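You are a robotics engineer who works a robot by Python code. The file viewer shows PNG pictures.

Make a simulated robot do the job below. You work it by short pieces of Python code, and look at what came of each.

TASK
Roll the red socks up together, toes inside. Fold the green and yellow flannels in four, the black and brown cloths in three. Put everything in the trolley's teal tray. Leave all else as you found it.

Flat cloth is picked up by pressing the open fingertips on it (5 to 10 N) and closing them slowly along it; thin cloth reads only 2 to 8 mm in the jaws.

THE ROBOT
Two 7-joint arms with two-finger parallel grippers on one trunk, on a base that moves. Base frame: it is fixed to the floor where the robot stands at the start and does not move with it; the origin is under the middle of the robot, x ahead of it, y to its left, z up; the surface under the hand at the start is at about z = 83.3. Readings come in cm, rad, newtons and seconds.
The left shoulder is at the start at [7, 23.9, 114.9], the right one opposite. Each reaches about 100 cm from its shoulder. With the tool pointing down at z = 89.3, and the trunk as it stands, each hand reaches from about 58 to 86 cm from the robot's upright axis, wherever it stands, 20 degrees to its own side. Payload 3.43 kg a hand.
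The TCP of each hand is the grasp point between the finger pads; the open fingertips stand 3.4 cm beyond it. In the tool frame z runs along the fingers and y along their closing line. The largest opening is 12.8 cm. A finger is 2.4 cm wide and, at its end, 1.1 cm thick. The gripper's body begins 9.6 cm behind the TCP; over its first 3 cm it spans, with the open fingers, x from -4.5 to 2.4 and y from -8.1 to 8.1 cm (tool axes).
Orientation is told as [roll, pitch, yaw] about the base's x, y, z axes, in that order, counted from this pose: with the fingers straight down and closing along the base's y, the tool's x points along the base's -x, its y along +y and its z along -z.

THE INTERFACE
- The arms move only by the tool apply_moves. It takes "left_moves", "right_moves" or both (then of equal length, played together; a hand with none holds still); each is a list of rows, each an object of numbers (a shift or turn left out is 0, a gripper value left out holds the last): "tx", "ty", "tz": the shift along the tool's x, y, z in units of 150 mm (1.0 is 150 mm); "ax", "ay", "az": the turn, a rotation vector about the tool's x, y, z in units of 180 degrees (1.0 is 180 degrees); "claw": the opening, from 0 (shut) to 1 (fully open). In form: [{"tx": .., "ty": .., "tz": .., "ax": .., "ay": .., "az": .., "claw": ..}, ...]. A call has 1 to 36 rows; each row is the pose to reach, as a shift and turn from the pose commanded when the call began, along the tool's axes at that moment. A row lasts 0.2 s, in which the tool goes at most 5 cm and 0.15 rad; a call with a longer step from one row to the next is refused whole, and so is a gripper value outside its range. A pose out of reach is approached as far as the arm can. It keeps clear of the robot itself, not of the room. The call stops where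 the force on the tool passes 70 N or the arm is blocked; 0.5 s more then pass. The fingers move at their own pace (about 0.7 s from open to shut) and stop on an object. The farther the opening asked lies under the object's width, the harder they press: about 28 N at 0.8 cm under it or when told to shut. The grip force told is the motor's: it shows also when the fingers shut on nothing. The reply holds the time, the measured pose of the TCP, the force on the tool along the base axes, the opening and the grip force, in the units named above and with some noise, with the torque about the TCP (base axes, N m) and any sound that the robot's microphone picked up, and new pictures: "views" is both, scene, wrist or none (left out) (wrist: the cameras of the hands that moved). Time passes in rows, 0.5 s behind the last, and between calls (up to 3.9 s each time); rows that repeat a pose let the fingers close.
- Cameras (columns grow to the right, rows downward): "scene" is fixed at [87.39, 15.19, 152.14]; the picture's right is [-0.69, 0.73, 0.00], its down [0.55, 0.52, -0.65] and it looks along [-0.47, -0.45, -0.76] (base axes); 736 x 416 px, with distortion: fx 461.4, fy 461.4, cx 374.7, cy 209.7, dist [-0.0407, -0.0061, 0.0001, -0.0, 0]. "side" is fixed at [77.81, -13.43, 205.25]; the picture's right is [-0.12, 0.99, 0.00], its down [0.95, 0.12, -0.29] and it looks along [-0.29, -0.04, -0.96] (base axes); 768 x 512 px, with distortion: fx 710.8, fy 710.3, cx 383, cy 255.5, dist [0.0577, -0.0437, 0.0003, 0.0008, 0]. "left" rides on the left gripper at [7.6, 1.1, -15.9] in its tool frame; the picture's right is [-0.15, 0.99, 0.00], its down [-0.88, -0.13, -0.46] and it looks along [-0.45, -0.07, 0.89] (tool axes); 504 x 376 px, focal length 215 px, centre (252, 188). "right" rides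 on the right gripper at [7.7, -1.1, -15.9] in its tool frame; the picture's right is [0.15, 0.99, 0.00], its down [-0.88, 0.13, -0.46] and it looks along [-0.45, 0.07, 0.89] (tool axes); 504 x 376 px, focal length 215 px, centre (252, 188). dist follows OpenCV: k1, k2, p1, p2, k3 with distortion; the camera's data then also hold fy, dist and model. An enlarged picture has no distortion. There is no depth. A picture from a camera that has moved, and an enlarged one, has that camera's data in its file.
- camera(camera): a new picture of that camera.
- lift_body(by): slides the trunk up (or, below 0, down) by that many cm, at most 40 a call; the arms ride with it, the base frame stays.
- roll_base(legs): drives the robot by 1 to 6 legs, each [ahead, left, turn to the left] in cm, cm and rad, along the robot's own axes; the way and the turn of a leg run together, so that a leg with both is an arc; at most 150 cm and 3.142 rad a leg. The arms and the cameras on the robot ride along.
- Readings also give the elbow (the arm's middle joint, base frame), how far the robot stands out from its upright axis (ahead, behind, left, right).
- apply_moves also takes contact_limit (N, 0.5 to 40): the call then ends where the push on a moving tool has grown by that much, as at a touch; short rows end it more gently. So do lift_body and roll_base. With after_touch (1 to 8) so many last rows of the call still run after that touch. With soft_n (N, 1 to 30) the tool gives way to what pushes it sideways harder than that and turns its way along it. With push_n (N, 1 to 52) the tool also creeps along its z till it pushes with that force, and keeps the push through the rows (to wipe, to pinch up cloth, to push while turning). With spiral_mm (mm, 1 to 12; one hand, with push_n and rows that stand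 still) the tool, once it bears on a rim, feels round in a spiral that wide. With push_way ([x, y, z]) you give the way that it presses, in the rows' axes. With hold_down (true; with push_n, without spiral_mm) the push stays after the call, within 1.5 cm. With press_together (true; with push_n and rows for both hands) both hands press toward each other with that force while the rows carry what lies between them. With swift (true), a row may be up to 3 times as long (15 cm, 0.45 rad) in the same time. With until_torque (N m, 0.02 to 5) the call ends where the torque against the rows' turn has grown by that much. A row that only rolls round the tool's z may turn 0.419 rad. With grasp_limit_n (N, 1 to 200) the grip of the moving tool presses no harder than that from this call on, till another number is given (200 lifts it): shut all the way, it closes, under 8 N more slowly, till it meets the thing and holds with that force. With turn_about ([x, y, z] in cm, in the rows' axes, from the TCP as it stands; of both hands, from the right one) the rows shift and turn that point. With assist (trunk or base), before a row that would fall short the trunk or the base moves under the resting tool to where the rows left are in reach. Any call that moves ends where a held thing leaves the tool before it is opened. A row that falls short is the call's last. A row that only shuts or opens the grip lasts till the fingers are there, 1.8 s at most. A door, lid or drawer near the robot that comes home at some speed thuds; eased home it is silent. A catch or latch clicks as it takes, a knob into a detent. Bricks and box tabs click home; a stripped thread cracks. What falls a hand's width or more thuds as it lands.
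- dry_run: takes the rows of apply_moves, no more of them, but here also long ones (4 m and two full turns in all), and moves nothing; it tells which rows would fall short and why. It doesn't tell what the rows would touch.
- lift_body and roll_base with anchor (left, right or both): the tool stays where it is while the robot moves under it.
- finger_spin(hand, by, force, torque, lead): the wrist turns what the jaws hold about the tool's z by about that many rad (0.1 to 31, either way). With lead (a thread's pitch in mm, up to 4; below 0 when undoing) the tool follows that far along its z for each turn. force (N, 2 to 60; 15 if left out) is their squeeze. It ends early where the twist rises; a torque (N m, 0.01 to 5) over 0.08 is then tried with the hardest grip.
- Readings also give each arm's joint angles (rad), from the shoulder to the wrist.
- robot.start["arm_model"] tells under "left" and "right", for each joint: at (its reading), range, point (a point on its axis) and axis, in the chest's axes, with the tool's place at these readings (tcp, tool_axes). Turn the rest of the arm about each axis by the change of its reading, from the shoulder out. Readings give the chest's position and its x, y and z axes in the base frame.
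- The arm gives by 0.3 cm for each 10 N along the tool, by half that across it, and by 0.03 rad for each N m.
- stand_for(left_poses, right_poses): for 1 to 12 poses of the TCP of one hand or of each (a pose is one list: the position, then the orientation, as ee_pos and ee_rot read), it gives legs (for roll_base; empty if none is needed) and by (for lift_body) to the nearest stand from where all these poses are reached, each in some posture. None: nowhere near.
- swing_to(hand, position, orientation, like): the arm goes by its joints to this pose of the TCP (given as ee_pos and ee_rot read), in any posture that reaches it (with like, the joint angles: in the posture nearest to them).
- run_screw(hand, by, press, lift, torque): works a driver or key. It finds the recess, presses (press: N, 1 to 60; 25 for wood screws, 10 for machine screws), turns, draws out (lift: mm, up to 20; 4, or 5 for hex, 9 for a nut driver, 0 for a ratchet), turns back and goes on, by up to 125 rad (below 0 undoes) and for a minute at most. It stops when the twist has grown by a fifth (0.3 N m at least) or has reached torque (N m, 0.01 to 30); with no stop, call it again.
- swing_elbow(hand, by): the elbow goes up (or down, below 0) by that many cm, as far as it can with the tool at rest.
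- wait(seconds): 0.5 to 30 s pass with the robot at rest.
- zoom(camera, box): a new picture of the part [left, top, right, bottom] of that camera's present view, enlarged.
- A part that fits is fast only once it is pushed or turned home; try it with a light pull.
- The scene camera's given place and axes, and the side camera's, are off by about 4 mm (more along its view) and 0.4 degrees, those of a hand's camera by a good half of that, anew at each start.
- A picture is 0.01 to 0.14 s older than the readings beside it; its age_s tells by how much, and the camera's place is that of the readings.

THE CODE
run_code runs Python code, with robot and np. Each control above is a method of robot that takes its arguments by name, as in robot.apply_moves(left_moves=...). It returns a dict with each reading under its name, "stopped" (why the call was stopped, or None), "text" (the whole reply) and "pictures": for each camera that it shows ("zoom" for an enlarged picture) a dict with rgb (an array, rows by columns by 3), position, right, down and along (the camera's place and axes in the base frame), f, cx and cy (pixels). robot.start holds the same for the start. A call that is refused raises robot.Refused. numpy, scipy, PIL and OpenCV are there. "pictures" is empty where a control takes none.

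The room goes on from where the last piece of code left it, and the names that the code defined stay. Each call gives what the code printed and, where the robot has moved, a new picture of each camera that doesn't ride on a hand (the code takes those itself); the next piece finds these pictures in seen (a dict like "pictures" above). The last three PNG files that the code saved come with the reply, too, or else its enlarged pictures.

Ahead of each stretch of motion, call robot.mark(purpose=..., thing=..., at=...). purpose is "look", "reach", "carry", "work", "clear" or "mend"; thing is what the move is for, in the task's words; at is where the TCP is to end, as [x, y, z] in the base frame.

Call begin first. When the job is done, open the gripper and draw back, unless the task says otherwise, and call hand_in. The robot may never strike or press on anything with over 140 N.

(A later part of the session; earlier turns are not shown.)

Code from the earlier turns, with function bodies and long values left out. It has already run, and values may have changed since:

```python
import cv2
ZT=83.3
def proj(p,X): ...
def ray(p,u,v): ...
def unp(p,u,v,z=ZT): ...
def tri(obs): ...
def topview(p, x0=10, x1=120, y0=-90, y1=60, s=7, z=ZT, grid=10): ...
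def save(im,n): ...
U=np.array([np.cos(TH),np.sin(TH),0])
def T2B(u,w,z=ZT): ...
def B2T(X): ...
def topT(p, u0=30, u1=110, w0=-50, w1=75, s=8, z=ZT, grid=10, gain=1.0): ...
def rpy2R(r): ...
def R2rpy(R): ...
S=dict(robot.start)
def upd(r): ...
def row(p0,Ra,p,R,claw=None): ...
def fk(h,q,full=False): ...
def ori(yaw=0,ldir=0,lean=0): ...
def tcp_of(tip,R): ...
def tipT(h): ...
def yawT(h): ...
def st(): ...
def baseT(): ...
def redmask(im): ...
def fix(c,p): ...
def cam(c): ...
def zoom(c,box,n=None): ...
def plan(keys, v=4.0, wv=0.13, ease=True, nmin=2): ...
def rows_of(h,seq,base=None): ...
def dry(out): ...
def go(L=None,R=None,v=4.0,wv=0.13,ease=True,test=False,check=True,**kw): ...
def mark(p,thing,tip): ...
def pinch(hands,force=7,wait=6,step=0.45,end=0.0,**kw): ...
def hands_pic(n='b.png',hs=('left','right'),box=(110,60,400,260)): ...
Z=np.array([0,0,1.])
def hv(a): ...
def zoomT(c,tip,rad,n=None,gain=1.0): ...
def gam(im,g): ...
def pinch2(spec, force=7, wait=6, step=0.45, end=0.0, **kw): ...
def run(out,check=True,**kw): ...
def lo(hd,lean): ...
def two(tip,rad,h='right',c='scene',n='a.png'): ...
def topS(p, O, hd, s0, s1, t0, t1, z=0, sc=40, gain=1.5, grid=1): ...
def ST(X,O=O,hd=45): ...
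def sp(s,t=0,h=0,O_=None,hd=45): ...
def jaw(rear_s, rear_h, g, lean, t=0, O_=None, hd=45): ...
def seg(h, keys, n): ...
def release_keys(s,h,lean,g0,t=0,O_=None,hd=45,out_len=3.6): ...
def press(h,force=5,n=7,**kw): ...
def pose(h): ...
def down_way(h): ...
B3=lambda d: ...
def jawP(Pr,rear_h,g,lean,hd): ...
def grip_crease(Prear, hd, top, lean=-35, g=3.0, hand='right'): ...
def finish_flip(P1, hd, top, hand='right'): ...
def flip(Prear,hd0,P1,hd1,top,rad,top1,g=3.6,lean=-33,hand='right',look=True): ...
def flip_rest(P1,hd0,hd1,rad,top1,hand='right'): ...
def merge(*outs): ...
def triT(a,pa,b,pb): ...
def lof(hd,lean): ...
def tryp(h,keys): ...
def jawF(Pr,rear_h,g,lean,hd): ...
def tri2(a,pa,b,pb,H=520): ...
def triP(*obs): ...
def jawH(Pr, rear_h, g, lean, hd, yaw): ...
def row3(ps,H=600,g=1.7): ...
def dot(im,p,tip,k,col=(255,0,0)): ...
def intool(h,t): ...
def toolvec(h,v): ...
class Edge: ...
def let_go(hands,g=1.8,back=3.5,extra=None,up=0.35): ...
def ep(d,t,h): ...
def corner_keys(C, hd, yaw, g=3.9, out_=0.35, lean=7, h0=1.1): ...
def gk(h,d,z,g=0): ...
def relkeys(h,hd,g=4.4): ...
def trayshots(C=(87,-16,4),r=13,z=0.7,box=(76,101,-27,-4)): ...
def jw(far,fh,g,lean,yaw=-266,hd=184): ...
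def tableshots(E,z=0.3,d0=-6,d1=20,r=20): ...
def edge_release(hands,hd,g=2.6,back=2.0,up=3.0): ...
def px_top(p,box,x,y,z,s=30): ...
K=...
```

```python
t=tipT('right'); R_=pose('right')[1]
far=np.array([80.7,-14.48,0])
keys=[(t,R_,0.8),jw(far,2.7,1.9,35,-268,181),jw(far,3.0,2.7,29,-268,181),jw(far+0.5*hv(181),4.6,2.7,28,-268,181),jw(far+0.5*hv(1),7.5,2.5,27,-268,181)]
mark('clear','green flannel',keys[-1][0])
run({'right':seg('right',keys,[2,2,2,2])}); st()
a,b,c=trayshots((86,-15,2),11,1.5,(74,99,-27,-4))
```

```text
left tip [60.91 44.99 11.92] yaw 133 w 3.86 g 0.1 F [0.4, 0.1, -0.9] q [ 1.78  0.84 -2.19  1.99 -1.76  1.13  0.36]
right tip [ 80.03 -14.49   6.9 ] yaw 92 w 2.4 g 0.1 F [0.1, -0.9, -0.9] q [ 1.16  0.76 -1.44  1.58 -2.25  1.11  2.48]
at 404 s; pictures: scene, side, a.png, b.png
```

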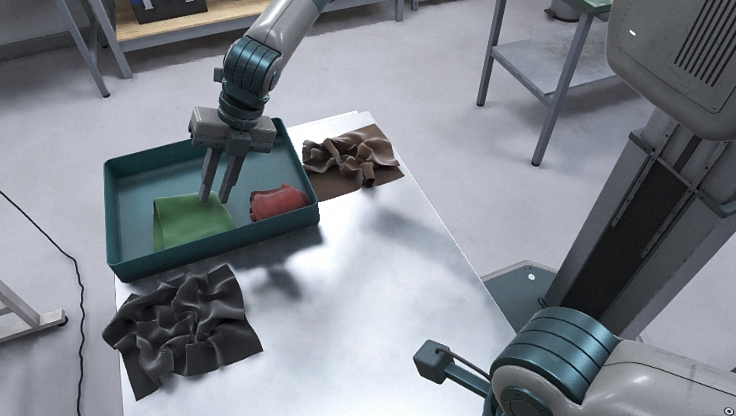

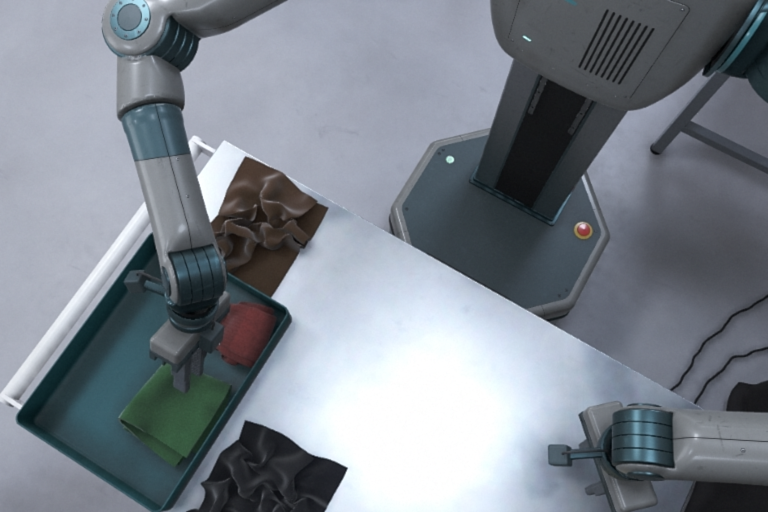

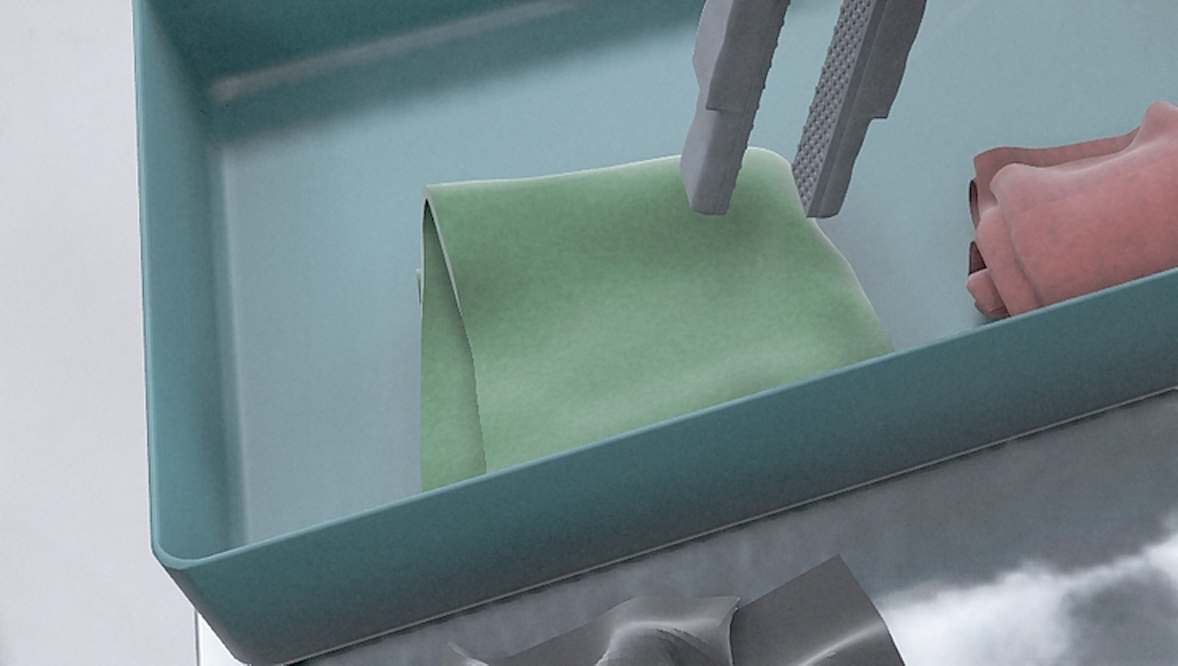

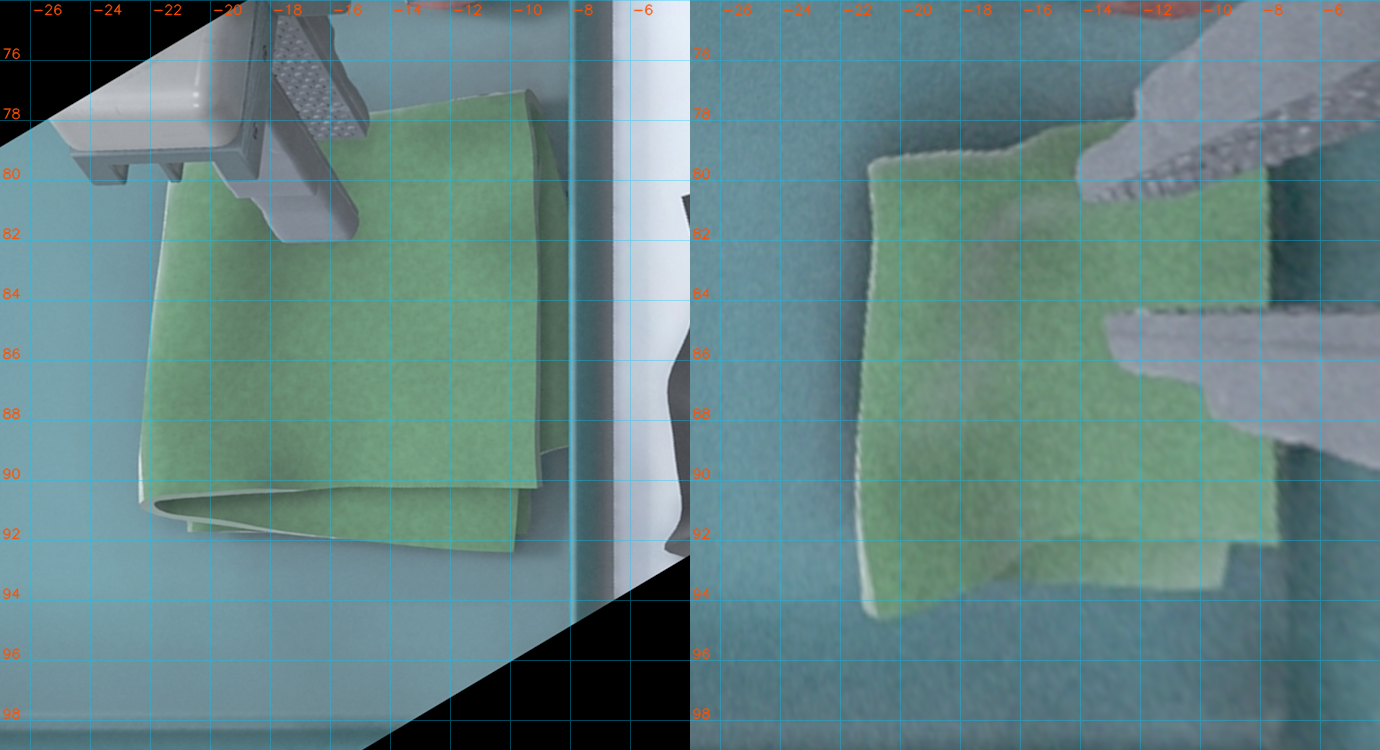

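```python
Rp=ori(-180,180,27)
K=[(np.array([83.5,-15,7.5]),ori(-220,180,27),4.5),(np.array([86.3,-15.2,5.0]),Rp,6.0),(np.array([87.6,-15.2,2.3]),Rp,6.0)]
mark('reach','green flannel',K[-1][0])
go(R=K,v=1.6,wv=0.14); st()
p_,R_=pose('right')
rows=[(p_,R_,6.0)]*5+[(p_+U*6.5*k/8,R_,6.0) for k in range(1,9)]+[(p_+U*6.5,R_,6.0)]
print(dry({'right':rows}))
mark('carry','green flannel',K[-1][0]+np.array([6.8,0,-0.7]))
run({'right':rows},check=False,push_n=4); PRESSED={'right':4}; st()
a,b,c=trayshots((91,-15,2),11,1.5,(78,103,-27,-4))
```

```text
left tip [60.87 45.02 11.95] yaw 133 w 3.86 g 0.1 F [0.4, 0.1, -0.8] q [ 1.78  0.84 -2.19  1.99 -1.76  1.13  0.36]
right tip [ 87.54 -15.18   2.53] yaw 180 w 5.99 g 0.1 F [-1.1, -0.9, 4.2] q [ 1.31  0.59 -1.76  1.18 -2.04  0.83  0.84]
every row is in reach
left tip [60.9  45.02 11.92] yaw 133 w 3.86 g 0.0 F [0.3, 0.1, -0.8] q [ 1.78  0.84 -2.19  1.99 -1.76  1.13  0.36]
right tip [ 94.01 -15.16   2.48] yaw 180 w 5.99 g 0.1 F [-0.2, -0.8, 0.0] q [ 1.29  0.41 -1.68  0.78 -1.84  0.8   0.52]
at 411 s; pictures: scene, side, a.png, b.png
```

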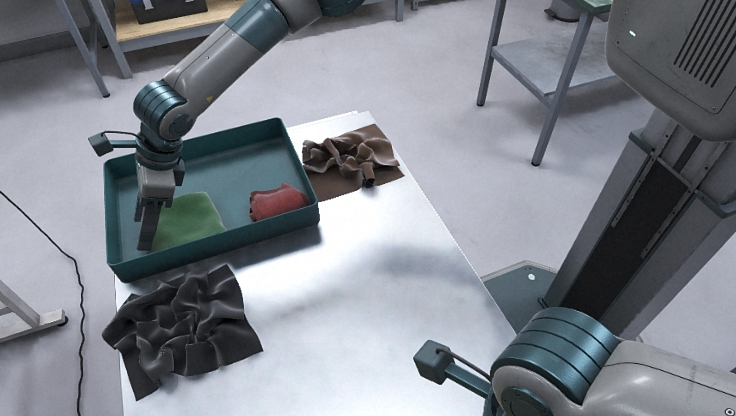

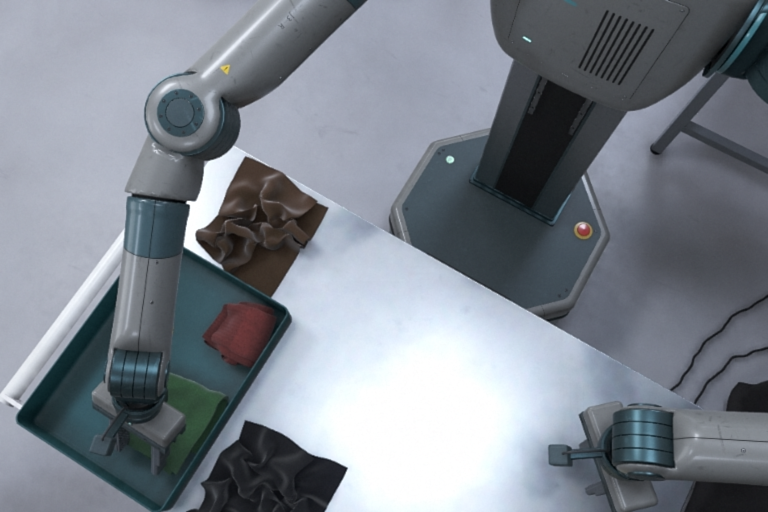

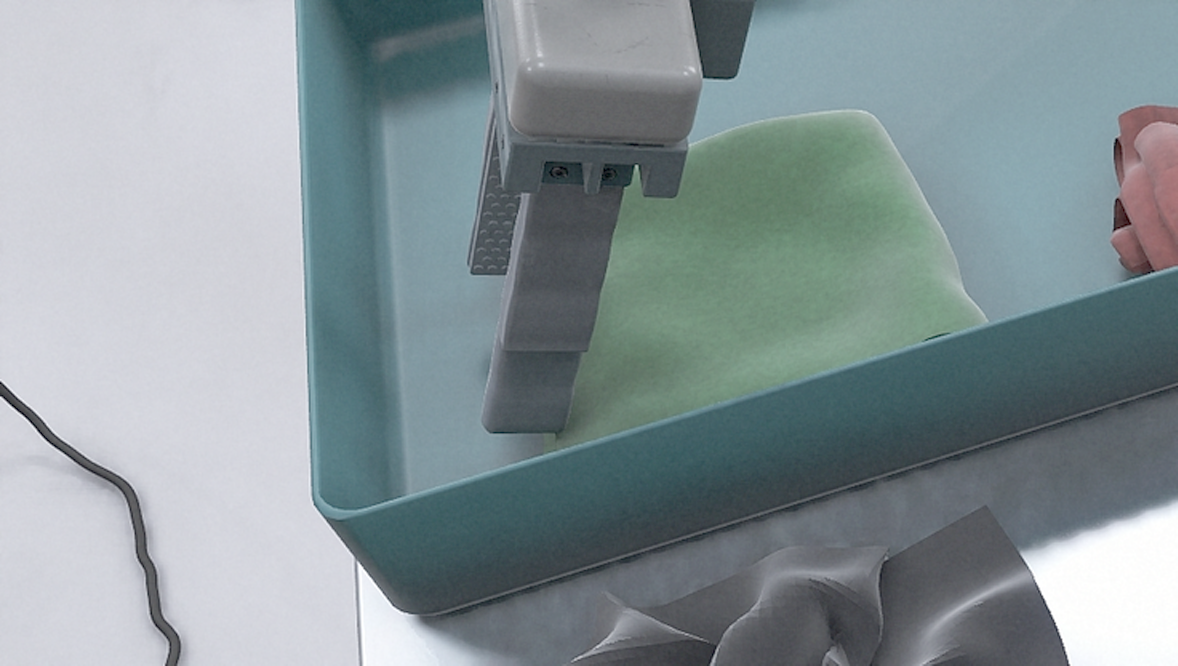

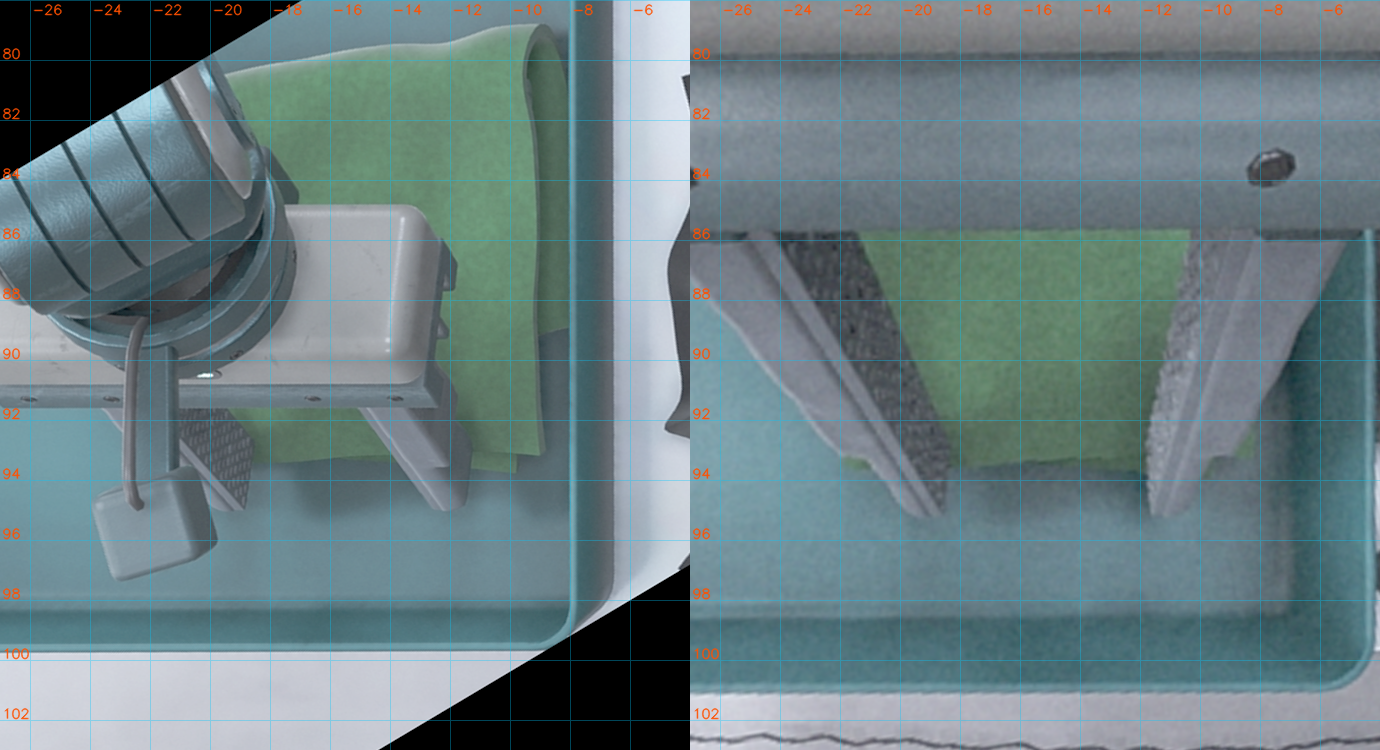

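```python
b=zoomT('side',np.array([51,-22,1.]),15); a=zoomT('scene',np.array([51,-22,1.]),13)
save(np.hstack([topT(b,36,68,-38,-8,s=28,z=ZT+0.3,grid=5,gain=1.9),topT(a,36,68,-38,-8,s=28,z=ZT+0.3,grid=5,gain=1.9)]),'a.png')
a2=zoomT('scene',np.array([89,5,1.]),14); b2=zoomT('side',np.array([85,5,1.]),14)
save(np.hstack([topT(b2,74,106,-10,20,s=28,z=ZT+0.3,grid=5,gain=2.2),topT(a2,74,106,-10,20,s=28,z=ZT+0.3,grid=5,gain=2.2)]),'b.png')
```

```text
at 411 s; pictures: a.png, b.png
```

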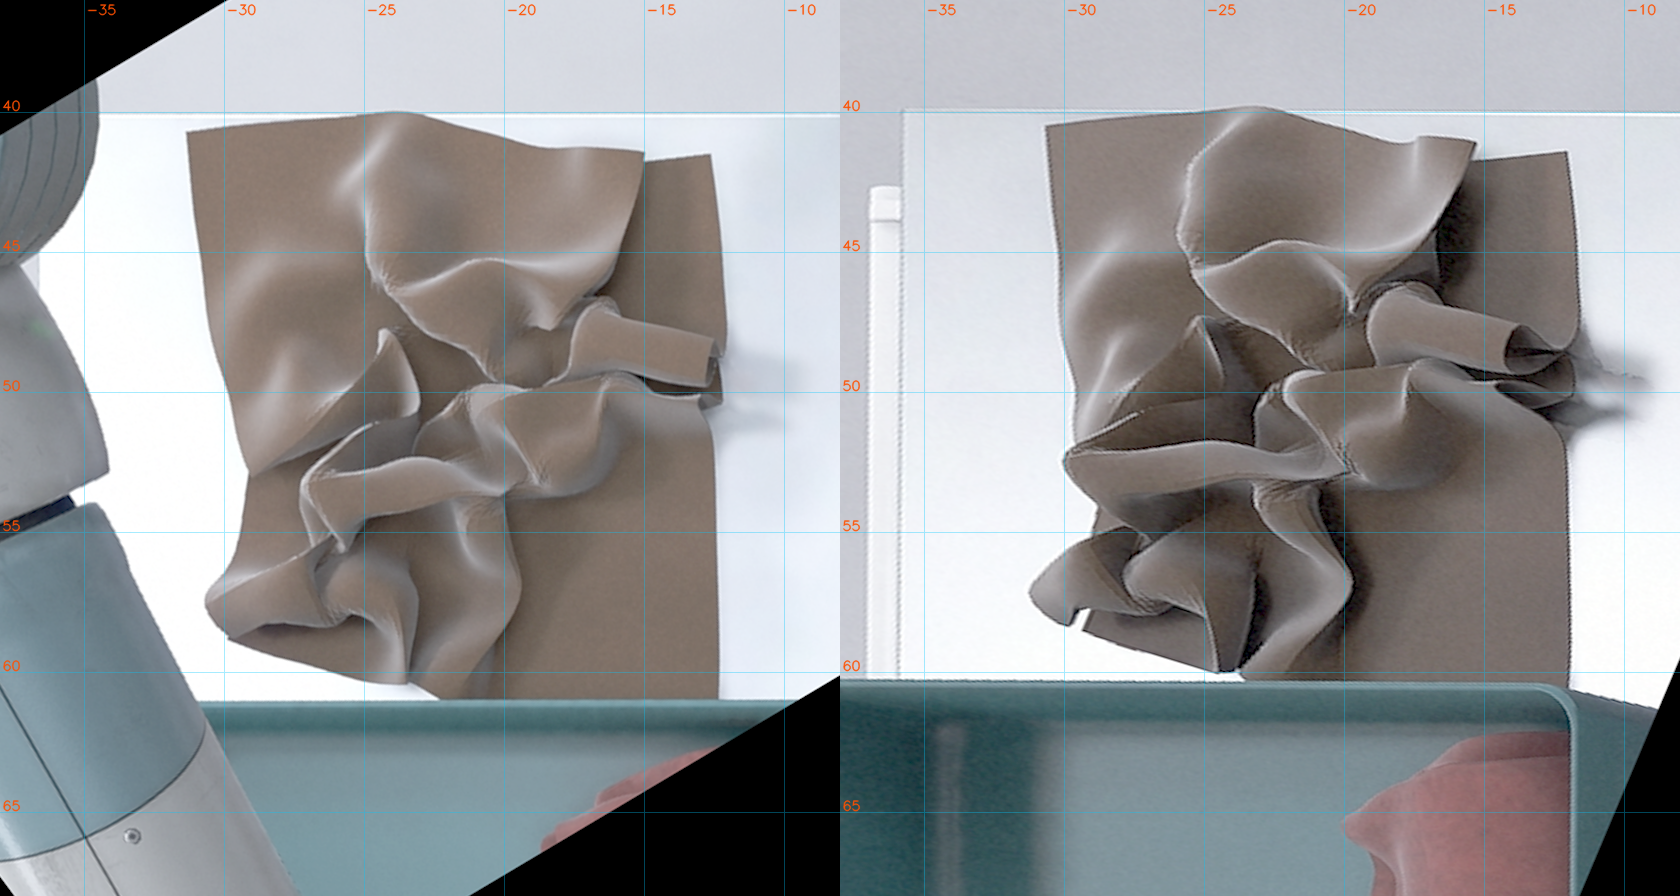

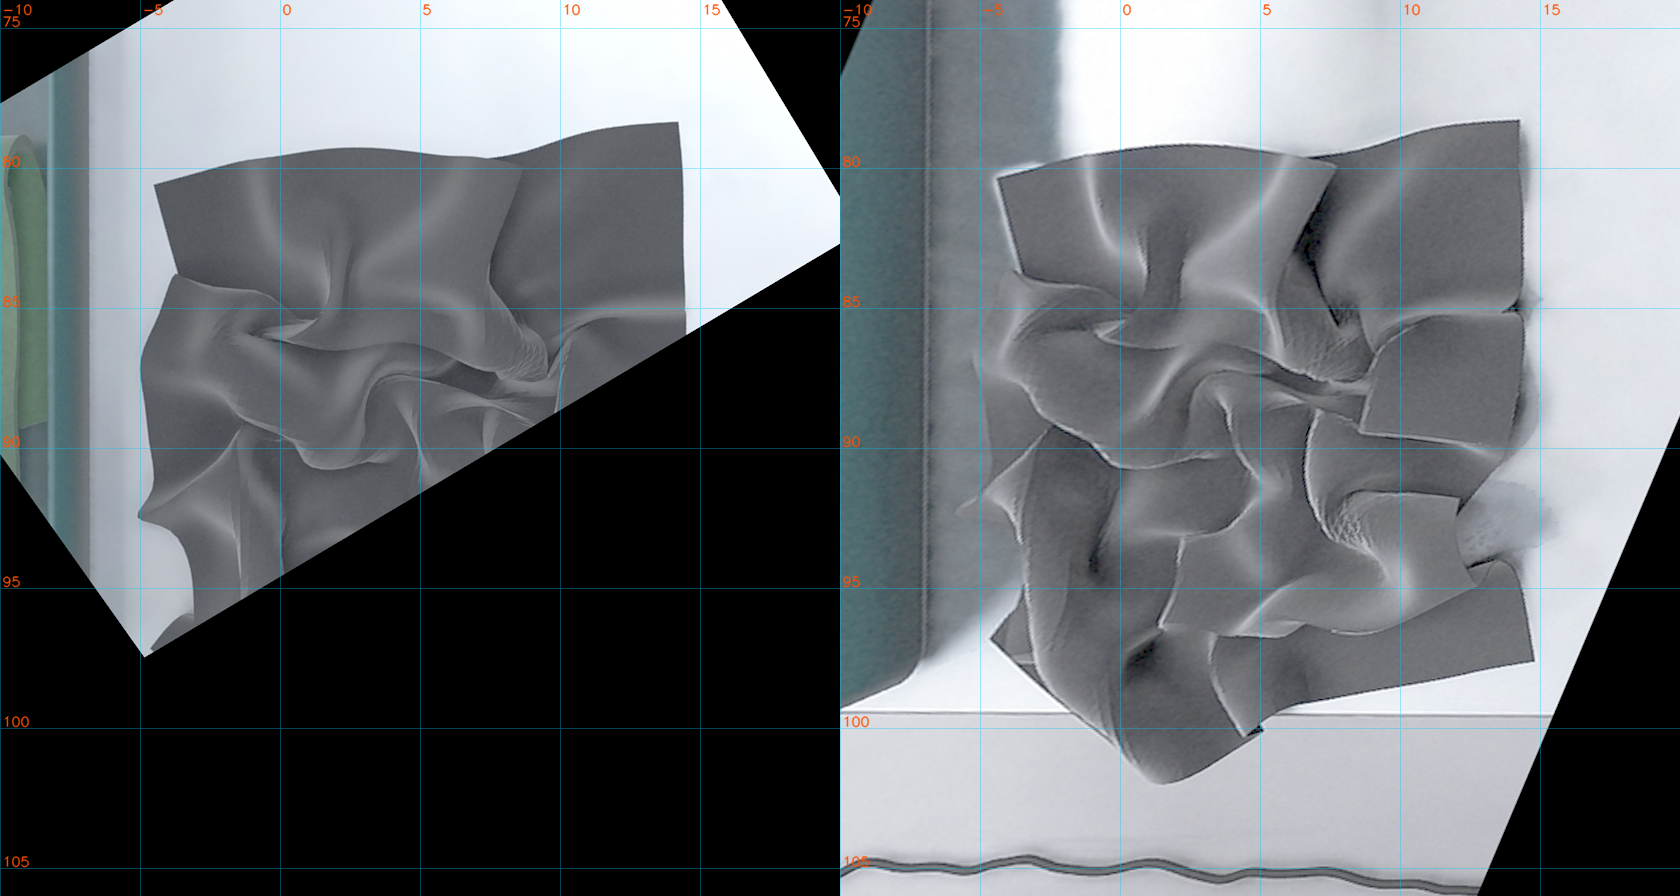

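```python
PRESSED={}
K=[(np.array([93.2,-15.2,3.8]),Rp,6.0),(np.array([92.0,-15.2,3.6]),Rp,6.0),(np.array([91.9,-15.2,2.35]),Rp,6.0)]
mark('mend','green flannel',np.array([85.2,-15.2,2.3]))
go(R=K,v=1.2); print(S['right_ft_force'],tipT('right'))
p_,R_=pose('right')
rows=[(p_,R_,6.0)]*1+[(p_-U*6.8*k/8,R_,6.0) for k in range(1,9)]
run({'right':rows},check=False,push_n=4); st()
t=tipT('right')
mark('clear','green flannel',t+np.array([-3,1,8.]))
go(R=[(t+np.array([-0.3,0,3.]),None,6.0),(t+np.array([-5,3,9.]),ori(-160,180,20),5.0)],v=2.5)
a,b,c=trayshots((86,-15,2),11,1.5,(74,99,-27,-4))
```

```text
[1.3, -1.7, 2.3] [ 91.96 -15.2    2.49]
left tip [60.89 45.06 11.89] yaw 133 w 3.86 g 0.0 F [0.4, -0.1, -0.7] q [ 1.78  0.84 -2.19  1.99 -1.76  1.13  0.36]
right tip [ 86.78 -15.07   2.01] yaw 180 w 5.99 g 0.1 F [13.5, -7.7, 17.6] q [ 1.28  0.62 -1.74  1.24 -2.12  0.81  0.91]
at 417 s; pictures: scene, side, a.png, b.png
```

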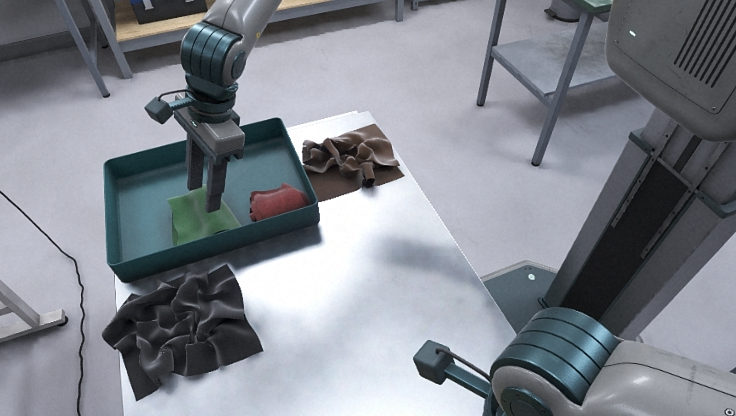

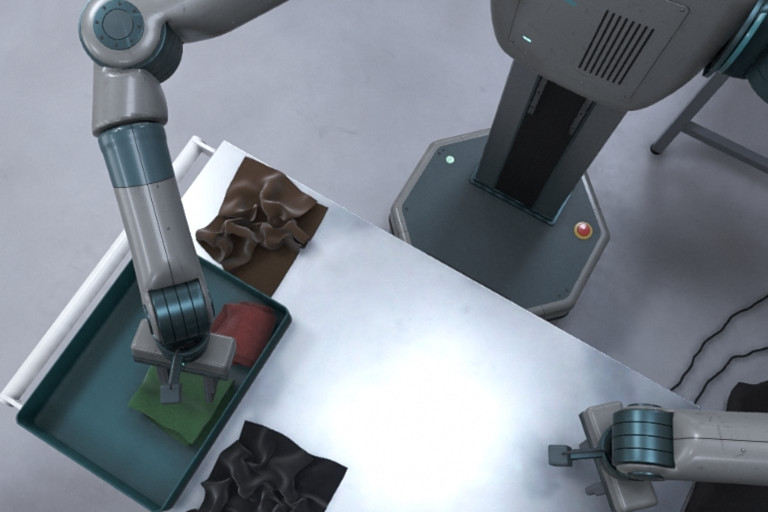

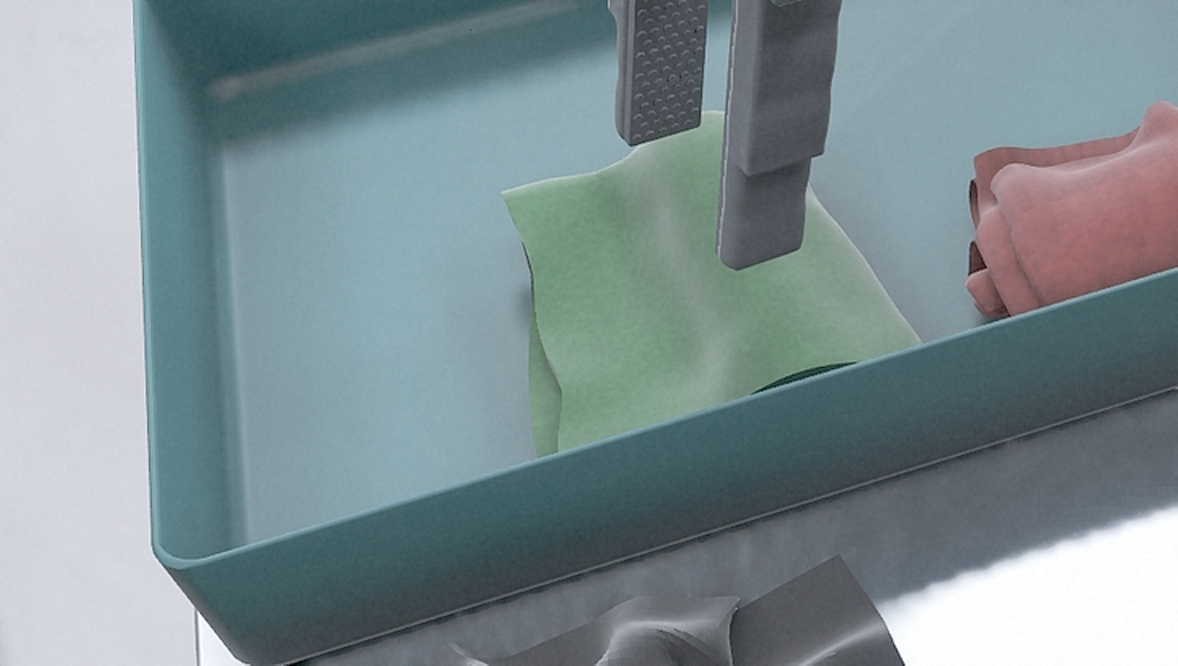

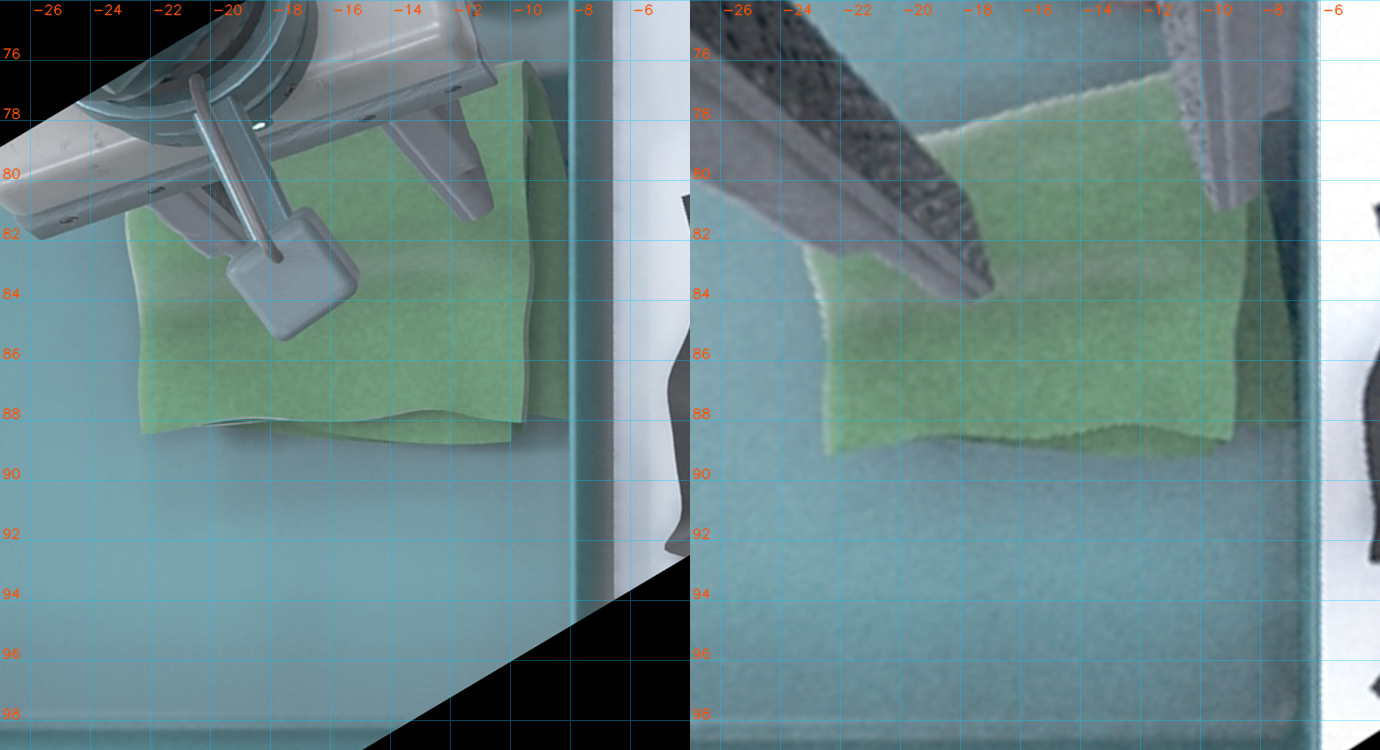

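```python
c=zoomT('right',np.array([83,-17,2.]),9); a=zoomT('scene',np.array([83,-17,2.]),8); b=zoomT('side',np.array([83,-17,2.]),9)
save(gam(cv2.resize(c['rgb'],None,fx=2.2,fy=2.2,interpolation=cv2.INTER_CUBIC),1.8),'a.png'); save(gam(cv2.resize(a['rgb'],None,fx=1.6,fy=1.6,interpolation=cv2.INTER_CUBIC),1.7),'b.png')
p=cam('side'); save(topT(p,55,104,-42,0,s=18,z=ZT+5,grid=2,gain=1.5),'c.png'); st()
```

```text
left tip [60.92 45.02 11.92] yaw 133 w 3.86 g 0.0 F [0.1, 0.3, -1.2] q [ 1.78  0.84 -2.19  1.99 -1.76  1.13  0.36]
right tip [ 81.18 -12.18   9.94] yaw -161 w 5.0 g 0.1 F [0.2, -0.9, -0.6] q [ 1.45  0.65 -1.76  1.44 -1.9   1.09  0.56]
at 417 s; pictures: a.png, b.png, c.png
```

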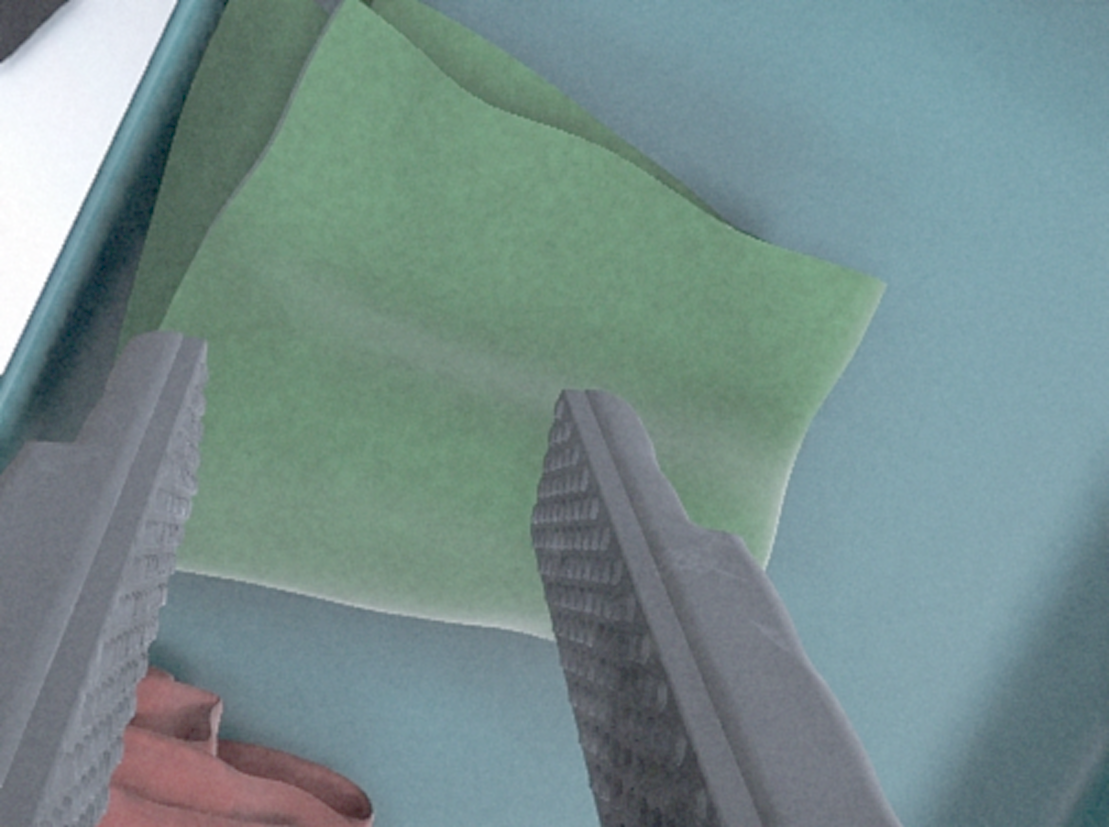

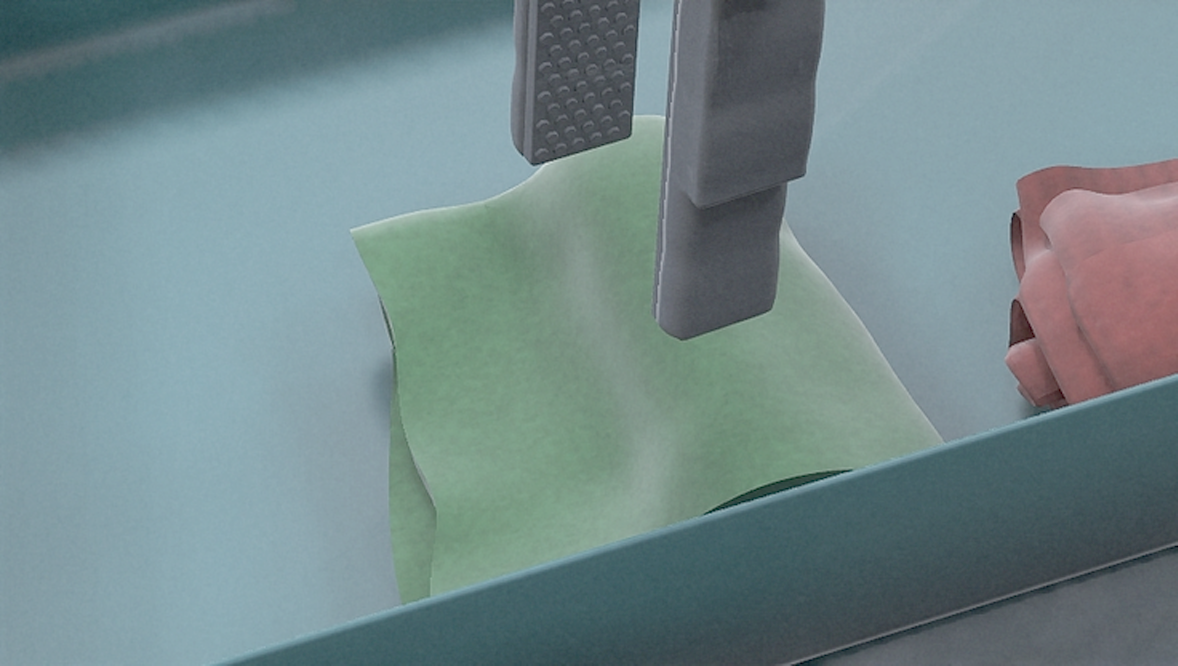

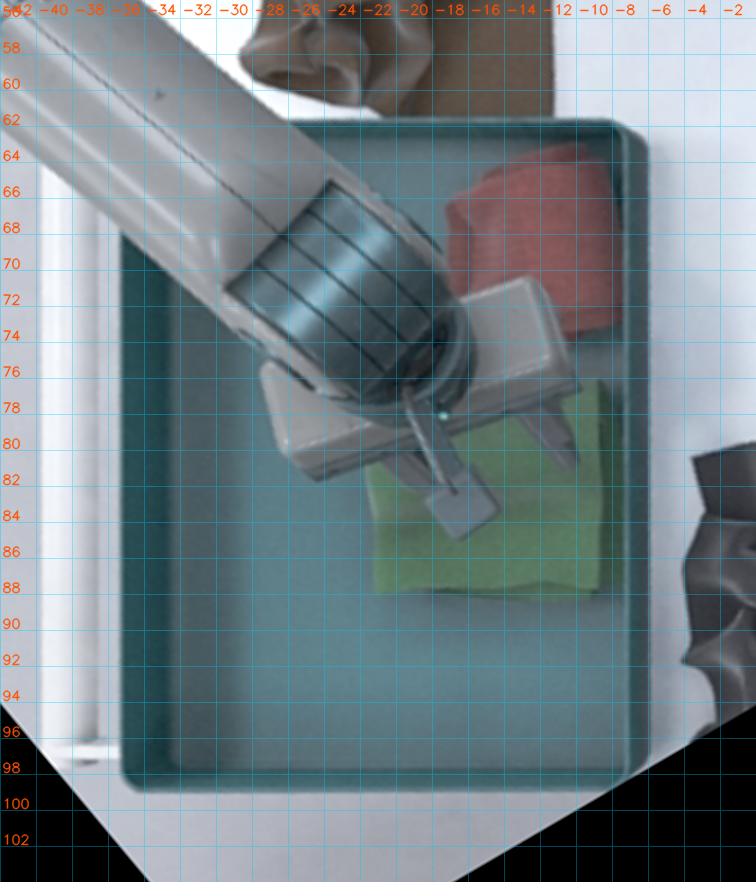

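```python
save(np.hstack([topT(b,74,92,-29,-6,s=30,z=ZT+1.5,grid=2,gain=1.6),topT(a,74,92,-29,-6,s=30,z=ZT+1.5,grid=2,gain=1.6)]),'a.png')
```

```text
at 417 s; pictures: a.png
```

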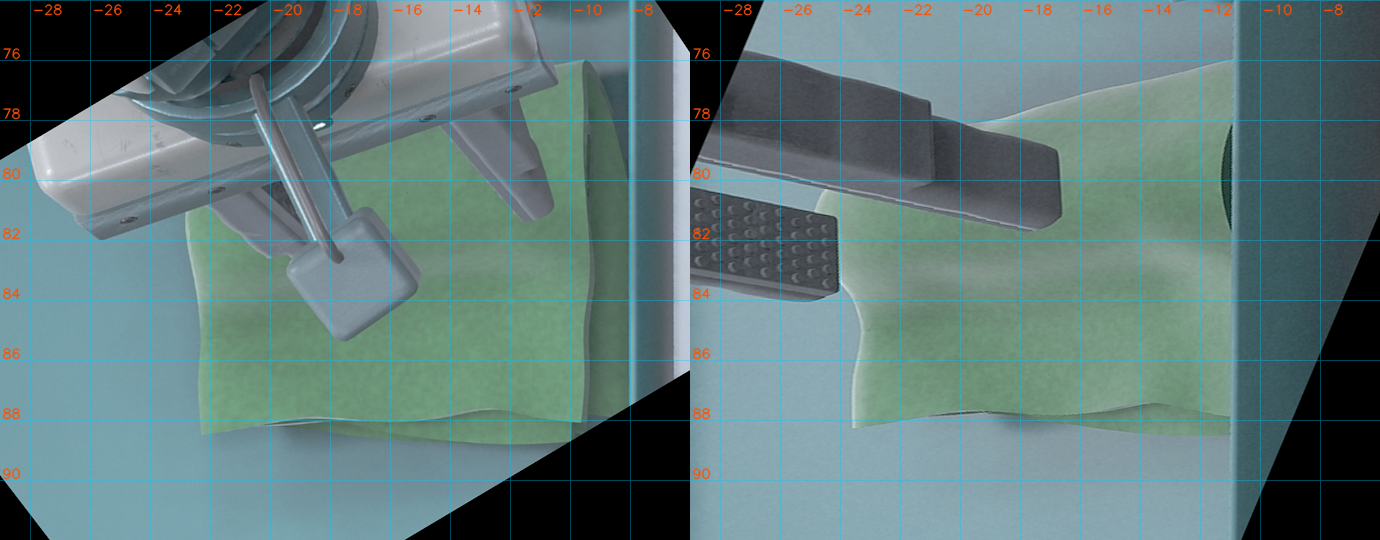

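```python
A=np.array([75.5,34.7,0]); kL=corner_keys(A,44,134,g=3.9,out_=0.4,lean=6,h0=1.1)
oL=plan({'left':[(kL[0][0]+2.5*Z+np.array([-2,1,0]),kL[0][1],3.9),(kL[0][0]-1.0*Z,kL[0][1],3.9)]},v=3.0)
oR=plan({'right':[(np.array([75,0,12.]),ori(-152,240,8),3.9)]},v=2.2)
out=merge(oL,oR); print(dry(out))
mark('reach','yellow flannel',kL[1][0])
run(out); st()
pl=zoomT('left',A,7); save(np.hstack([gam(cv2.resize(pl['rgb'],None,fx=600/376,fy=600/376),1.3),topT(pl,70,85,28,44,s=40,z=ZT+0.3,grid=1,gain=1.3)]),'a.png')
p=zoomT('side',np.array([83,-15,2.]),13); save(topT(p,72,97,-29,-4,s=28,z=ZT+2,grid=2,gain=1.6),'b.png')
```

```text
every row is in reach
left tip [76.56 35.69  2.93] yaw 134 w 3.86 g 0.0 F [0.0, 0.7, -0.2] q [ 1.52  0.43 -2.09  1.28 -1.57  1.05  0.08]
right tip [75.03 -0.06 11.96] yaw -152 w 4.08 g 0.1 F [-0.1, -0.2, 0.0] q [ 1.48  0.51 -1.71  1.44 -1.62  1.23  0.46]
at 420 s; pictures: scene, side, a.png, b.png
```

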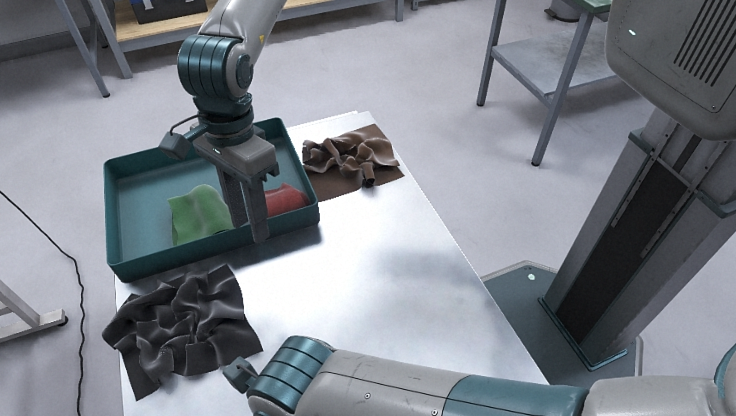

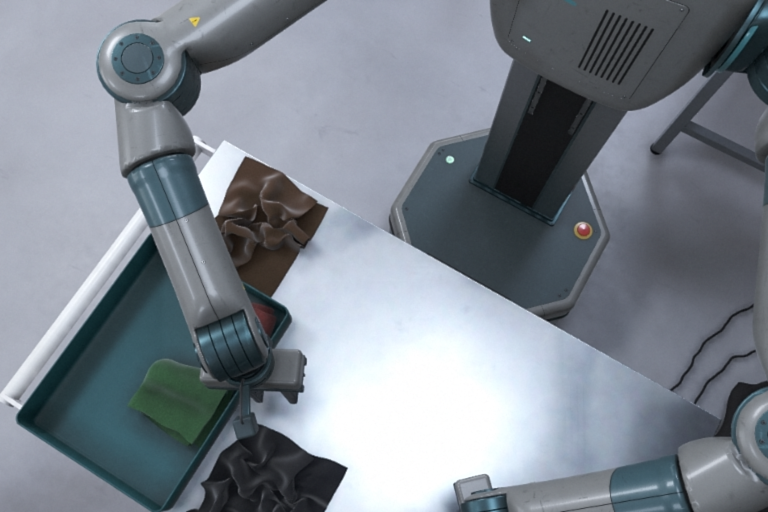

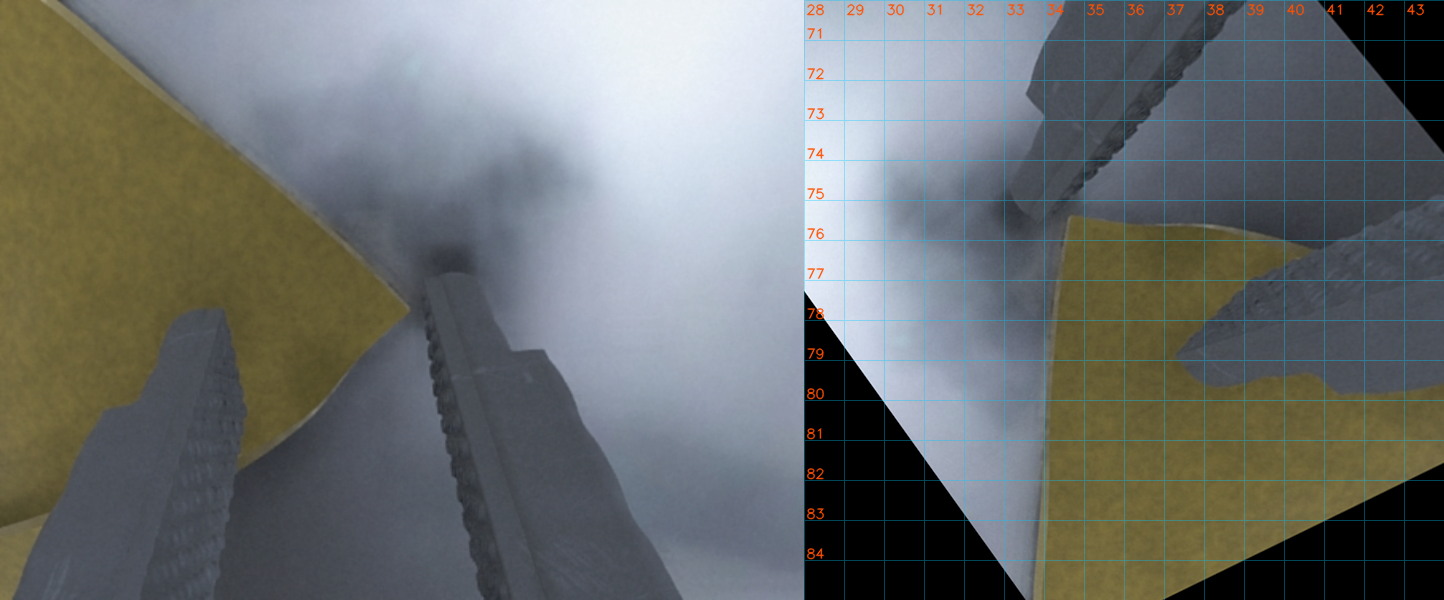

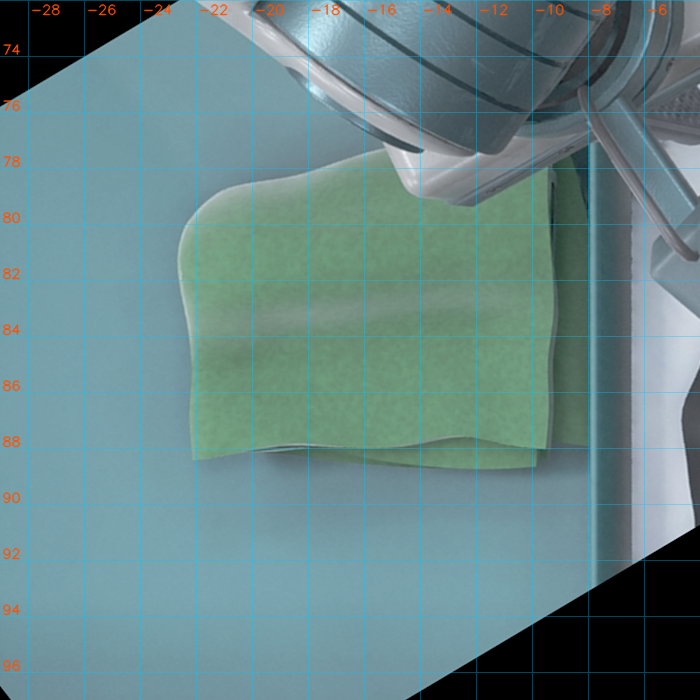

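```python
A=np.array([75.4,34.65,0]); kL=corner_keys(A,44,134,g=3.9,out_=0.45,lean=6,h0=0.9)
go(L=[kL[1]],v=1.5)
pinch2({'left':1.8*hv(44)},force=7,wait=4); PRESSED={'left':7}
st(); z=zoom('left',(110,60,400,260)); save(gam(cv2.resize(z['rgb'],None,fx=1.6,fy=1.6),1.4),'a.png')
```

```text
left tip [77.88 36.96  0.09] yaw 134 w 0.41 g 28.2 F [-1.5, -0.1, 6.3] q [ 1.46  0.41 -2.07  1.17 -1.56  1.02  0.01]
right tip [74.99 -0.06 12.01] yaw -152 w 4.08 g 0.0 F [-0.2, -0.4, -0.1] q [ 1.47  0.51 -1.71  1.44 -1.62  1.23  0.46]
at 424 s; pictures: scene, side, a.png
```

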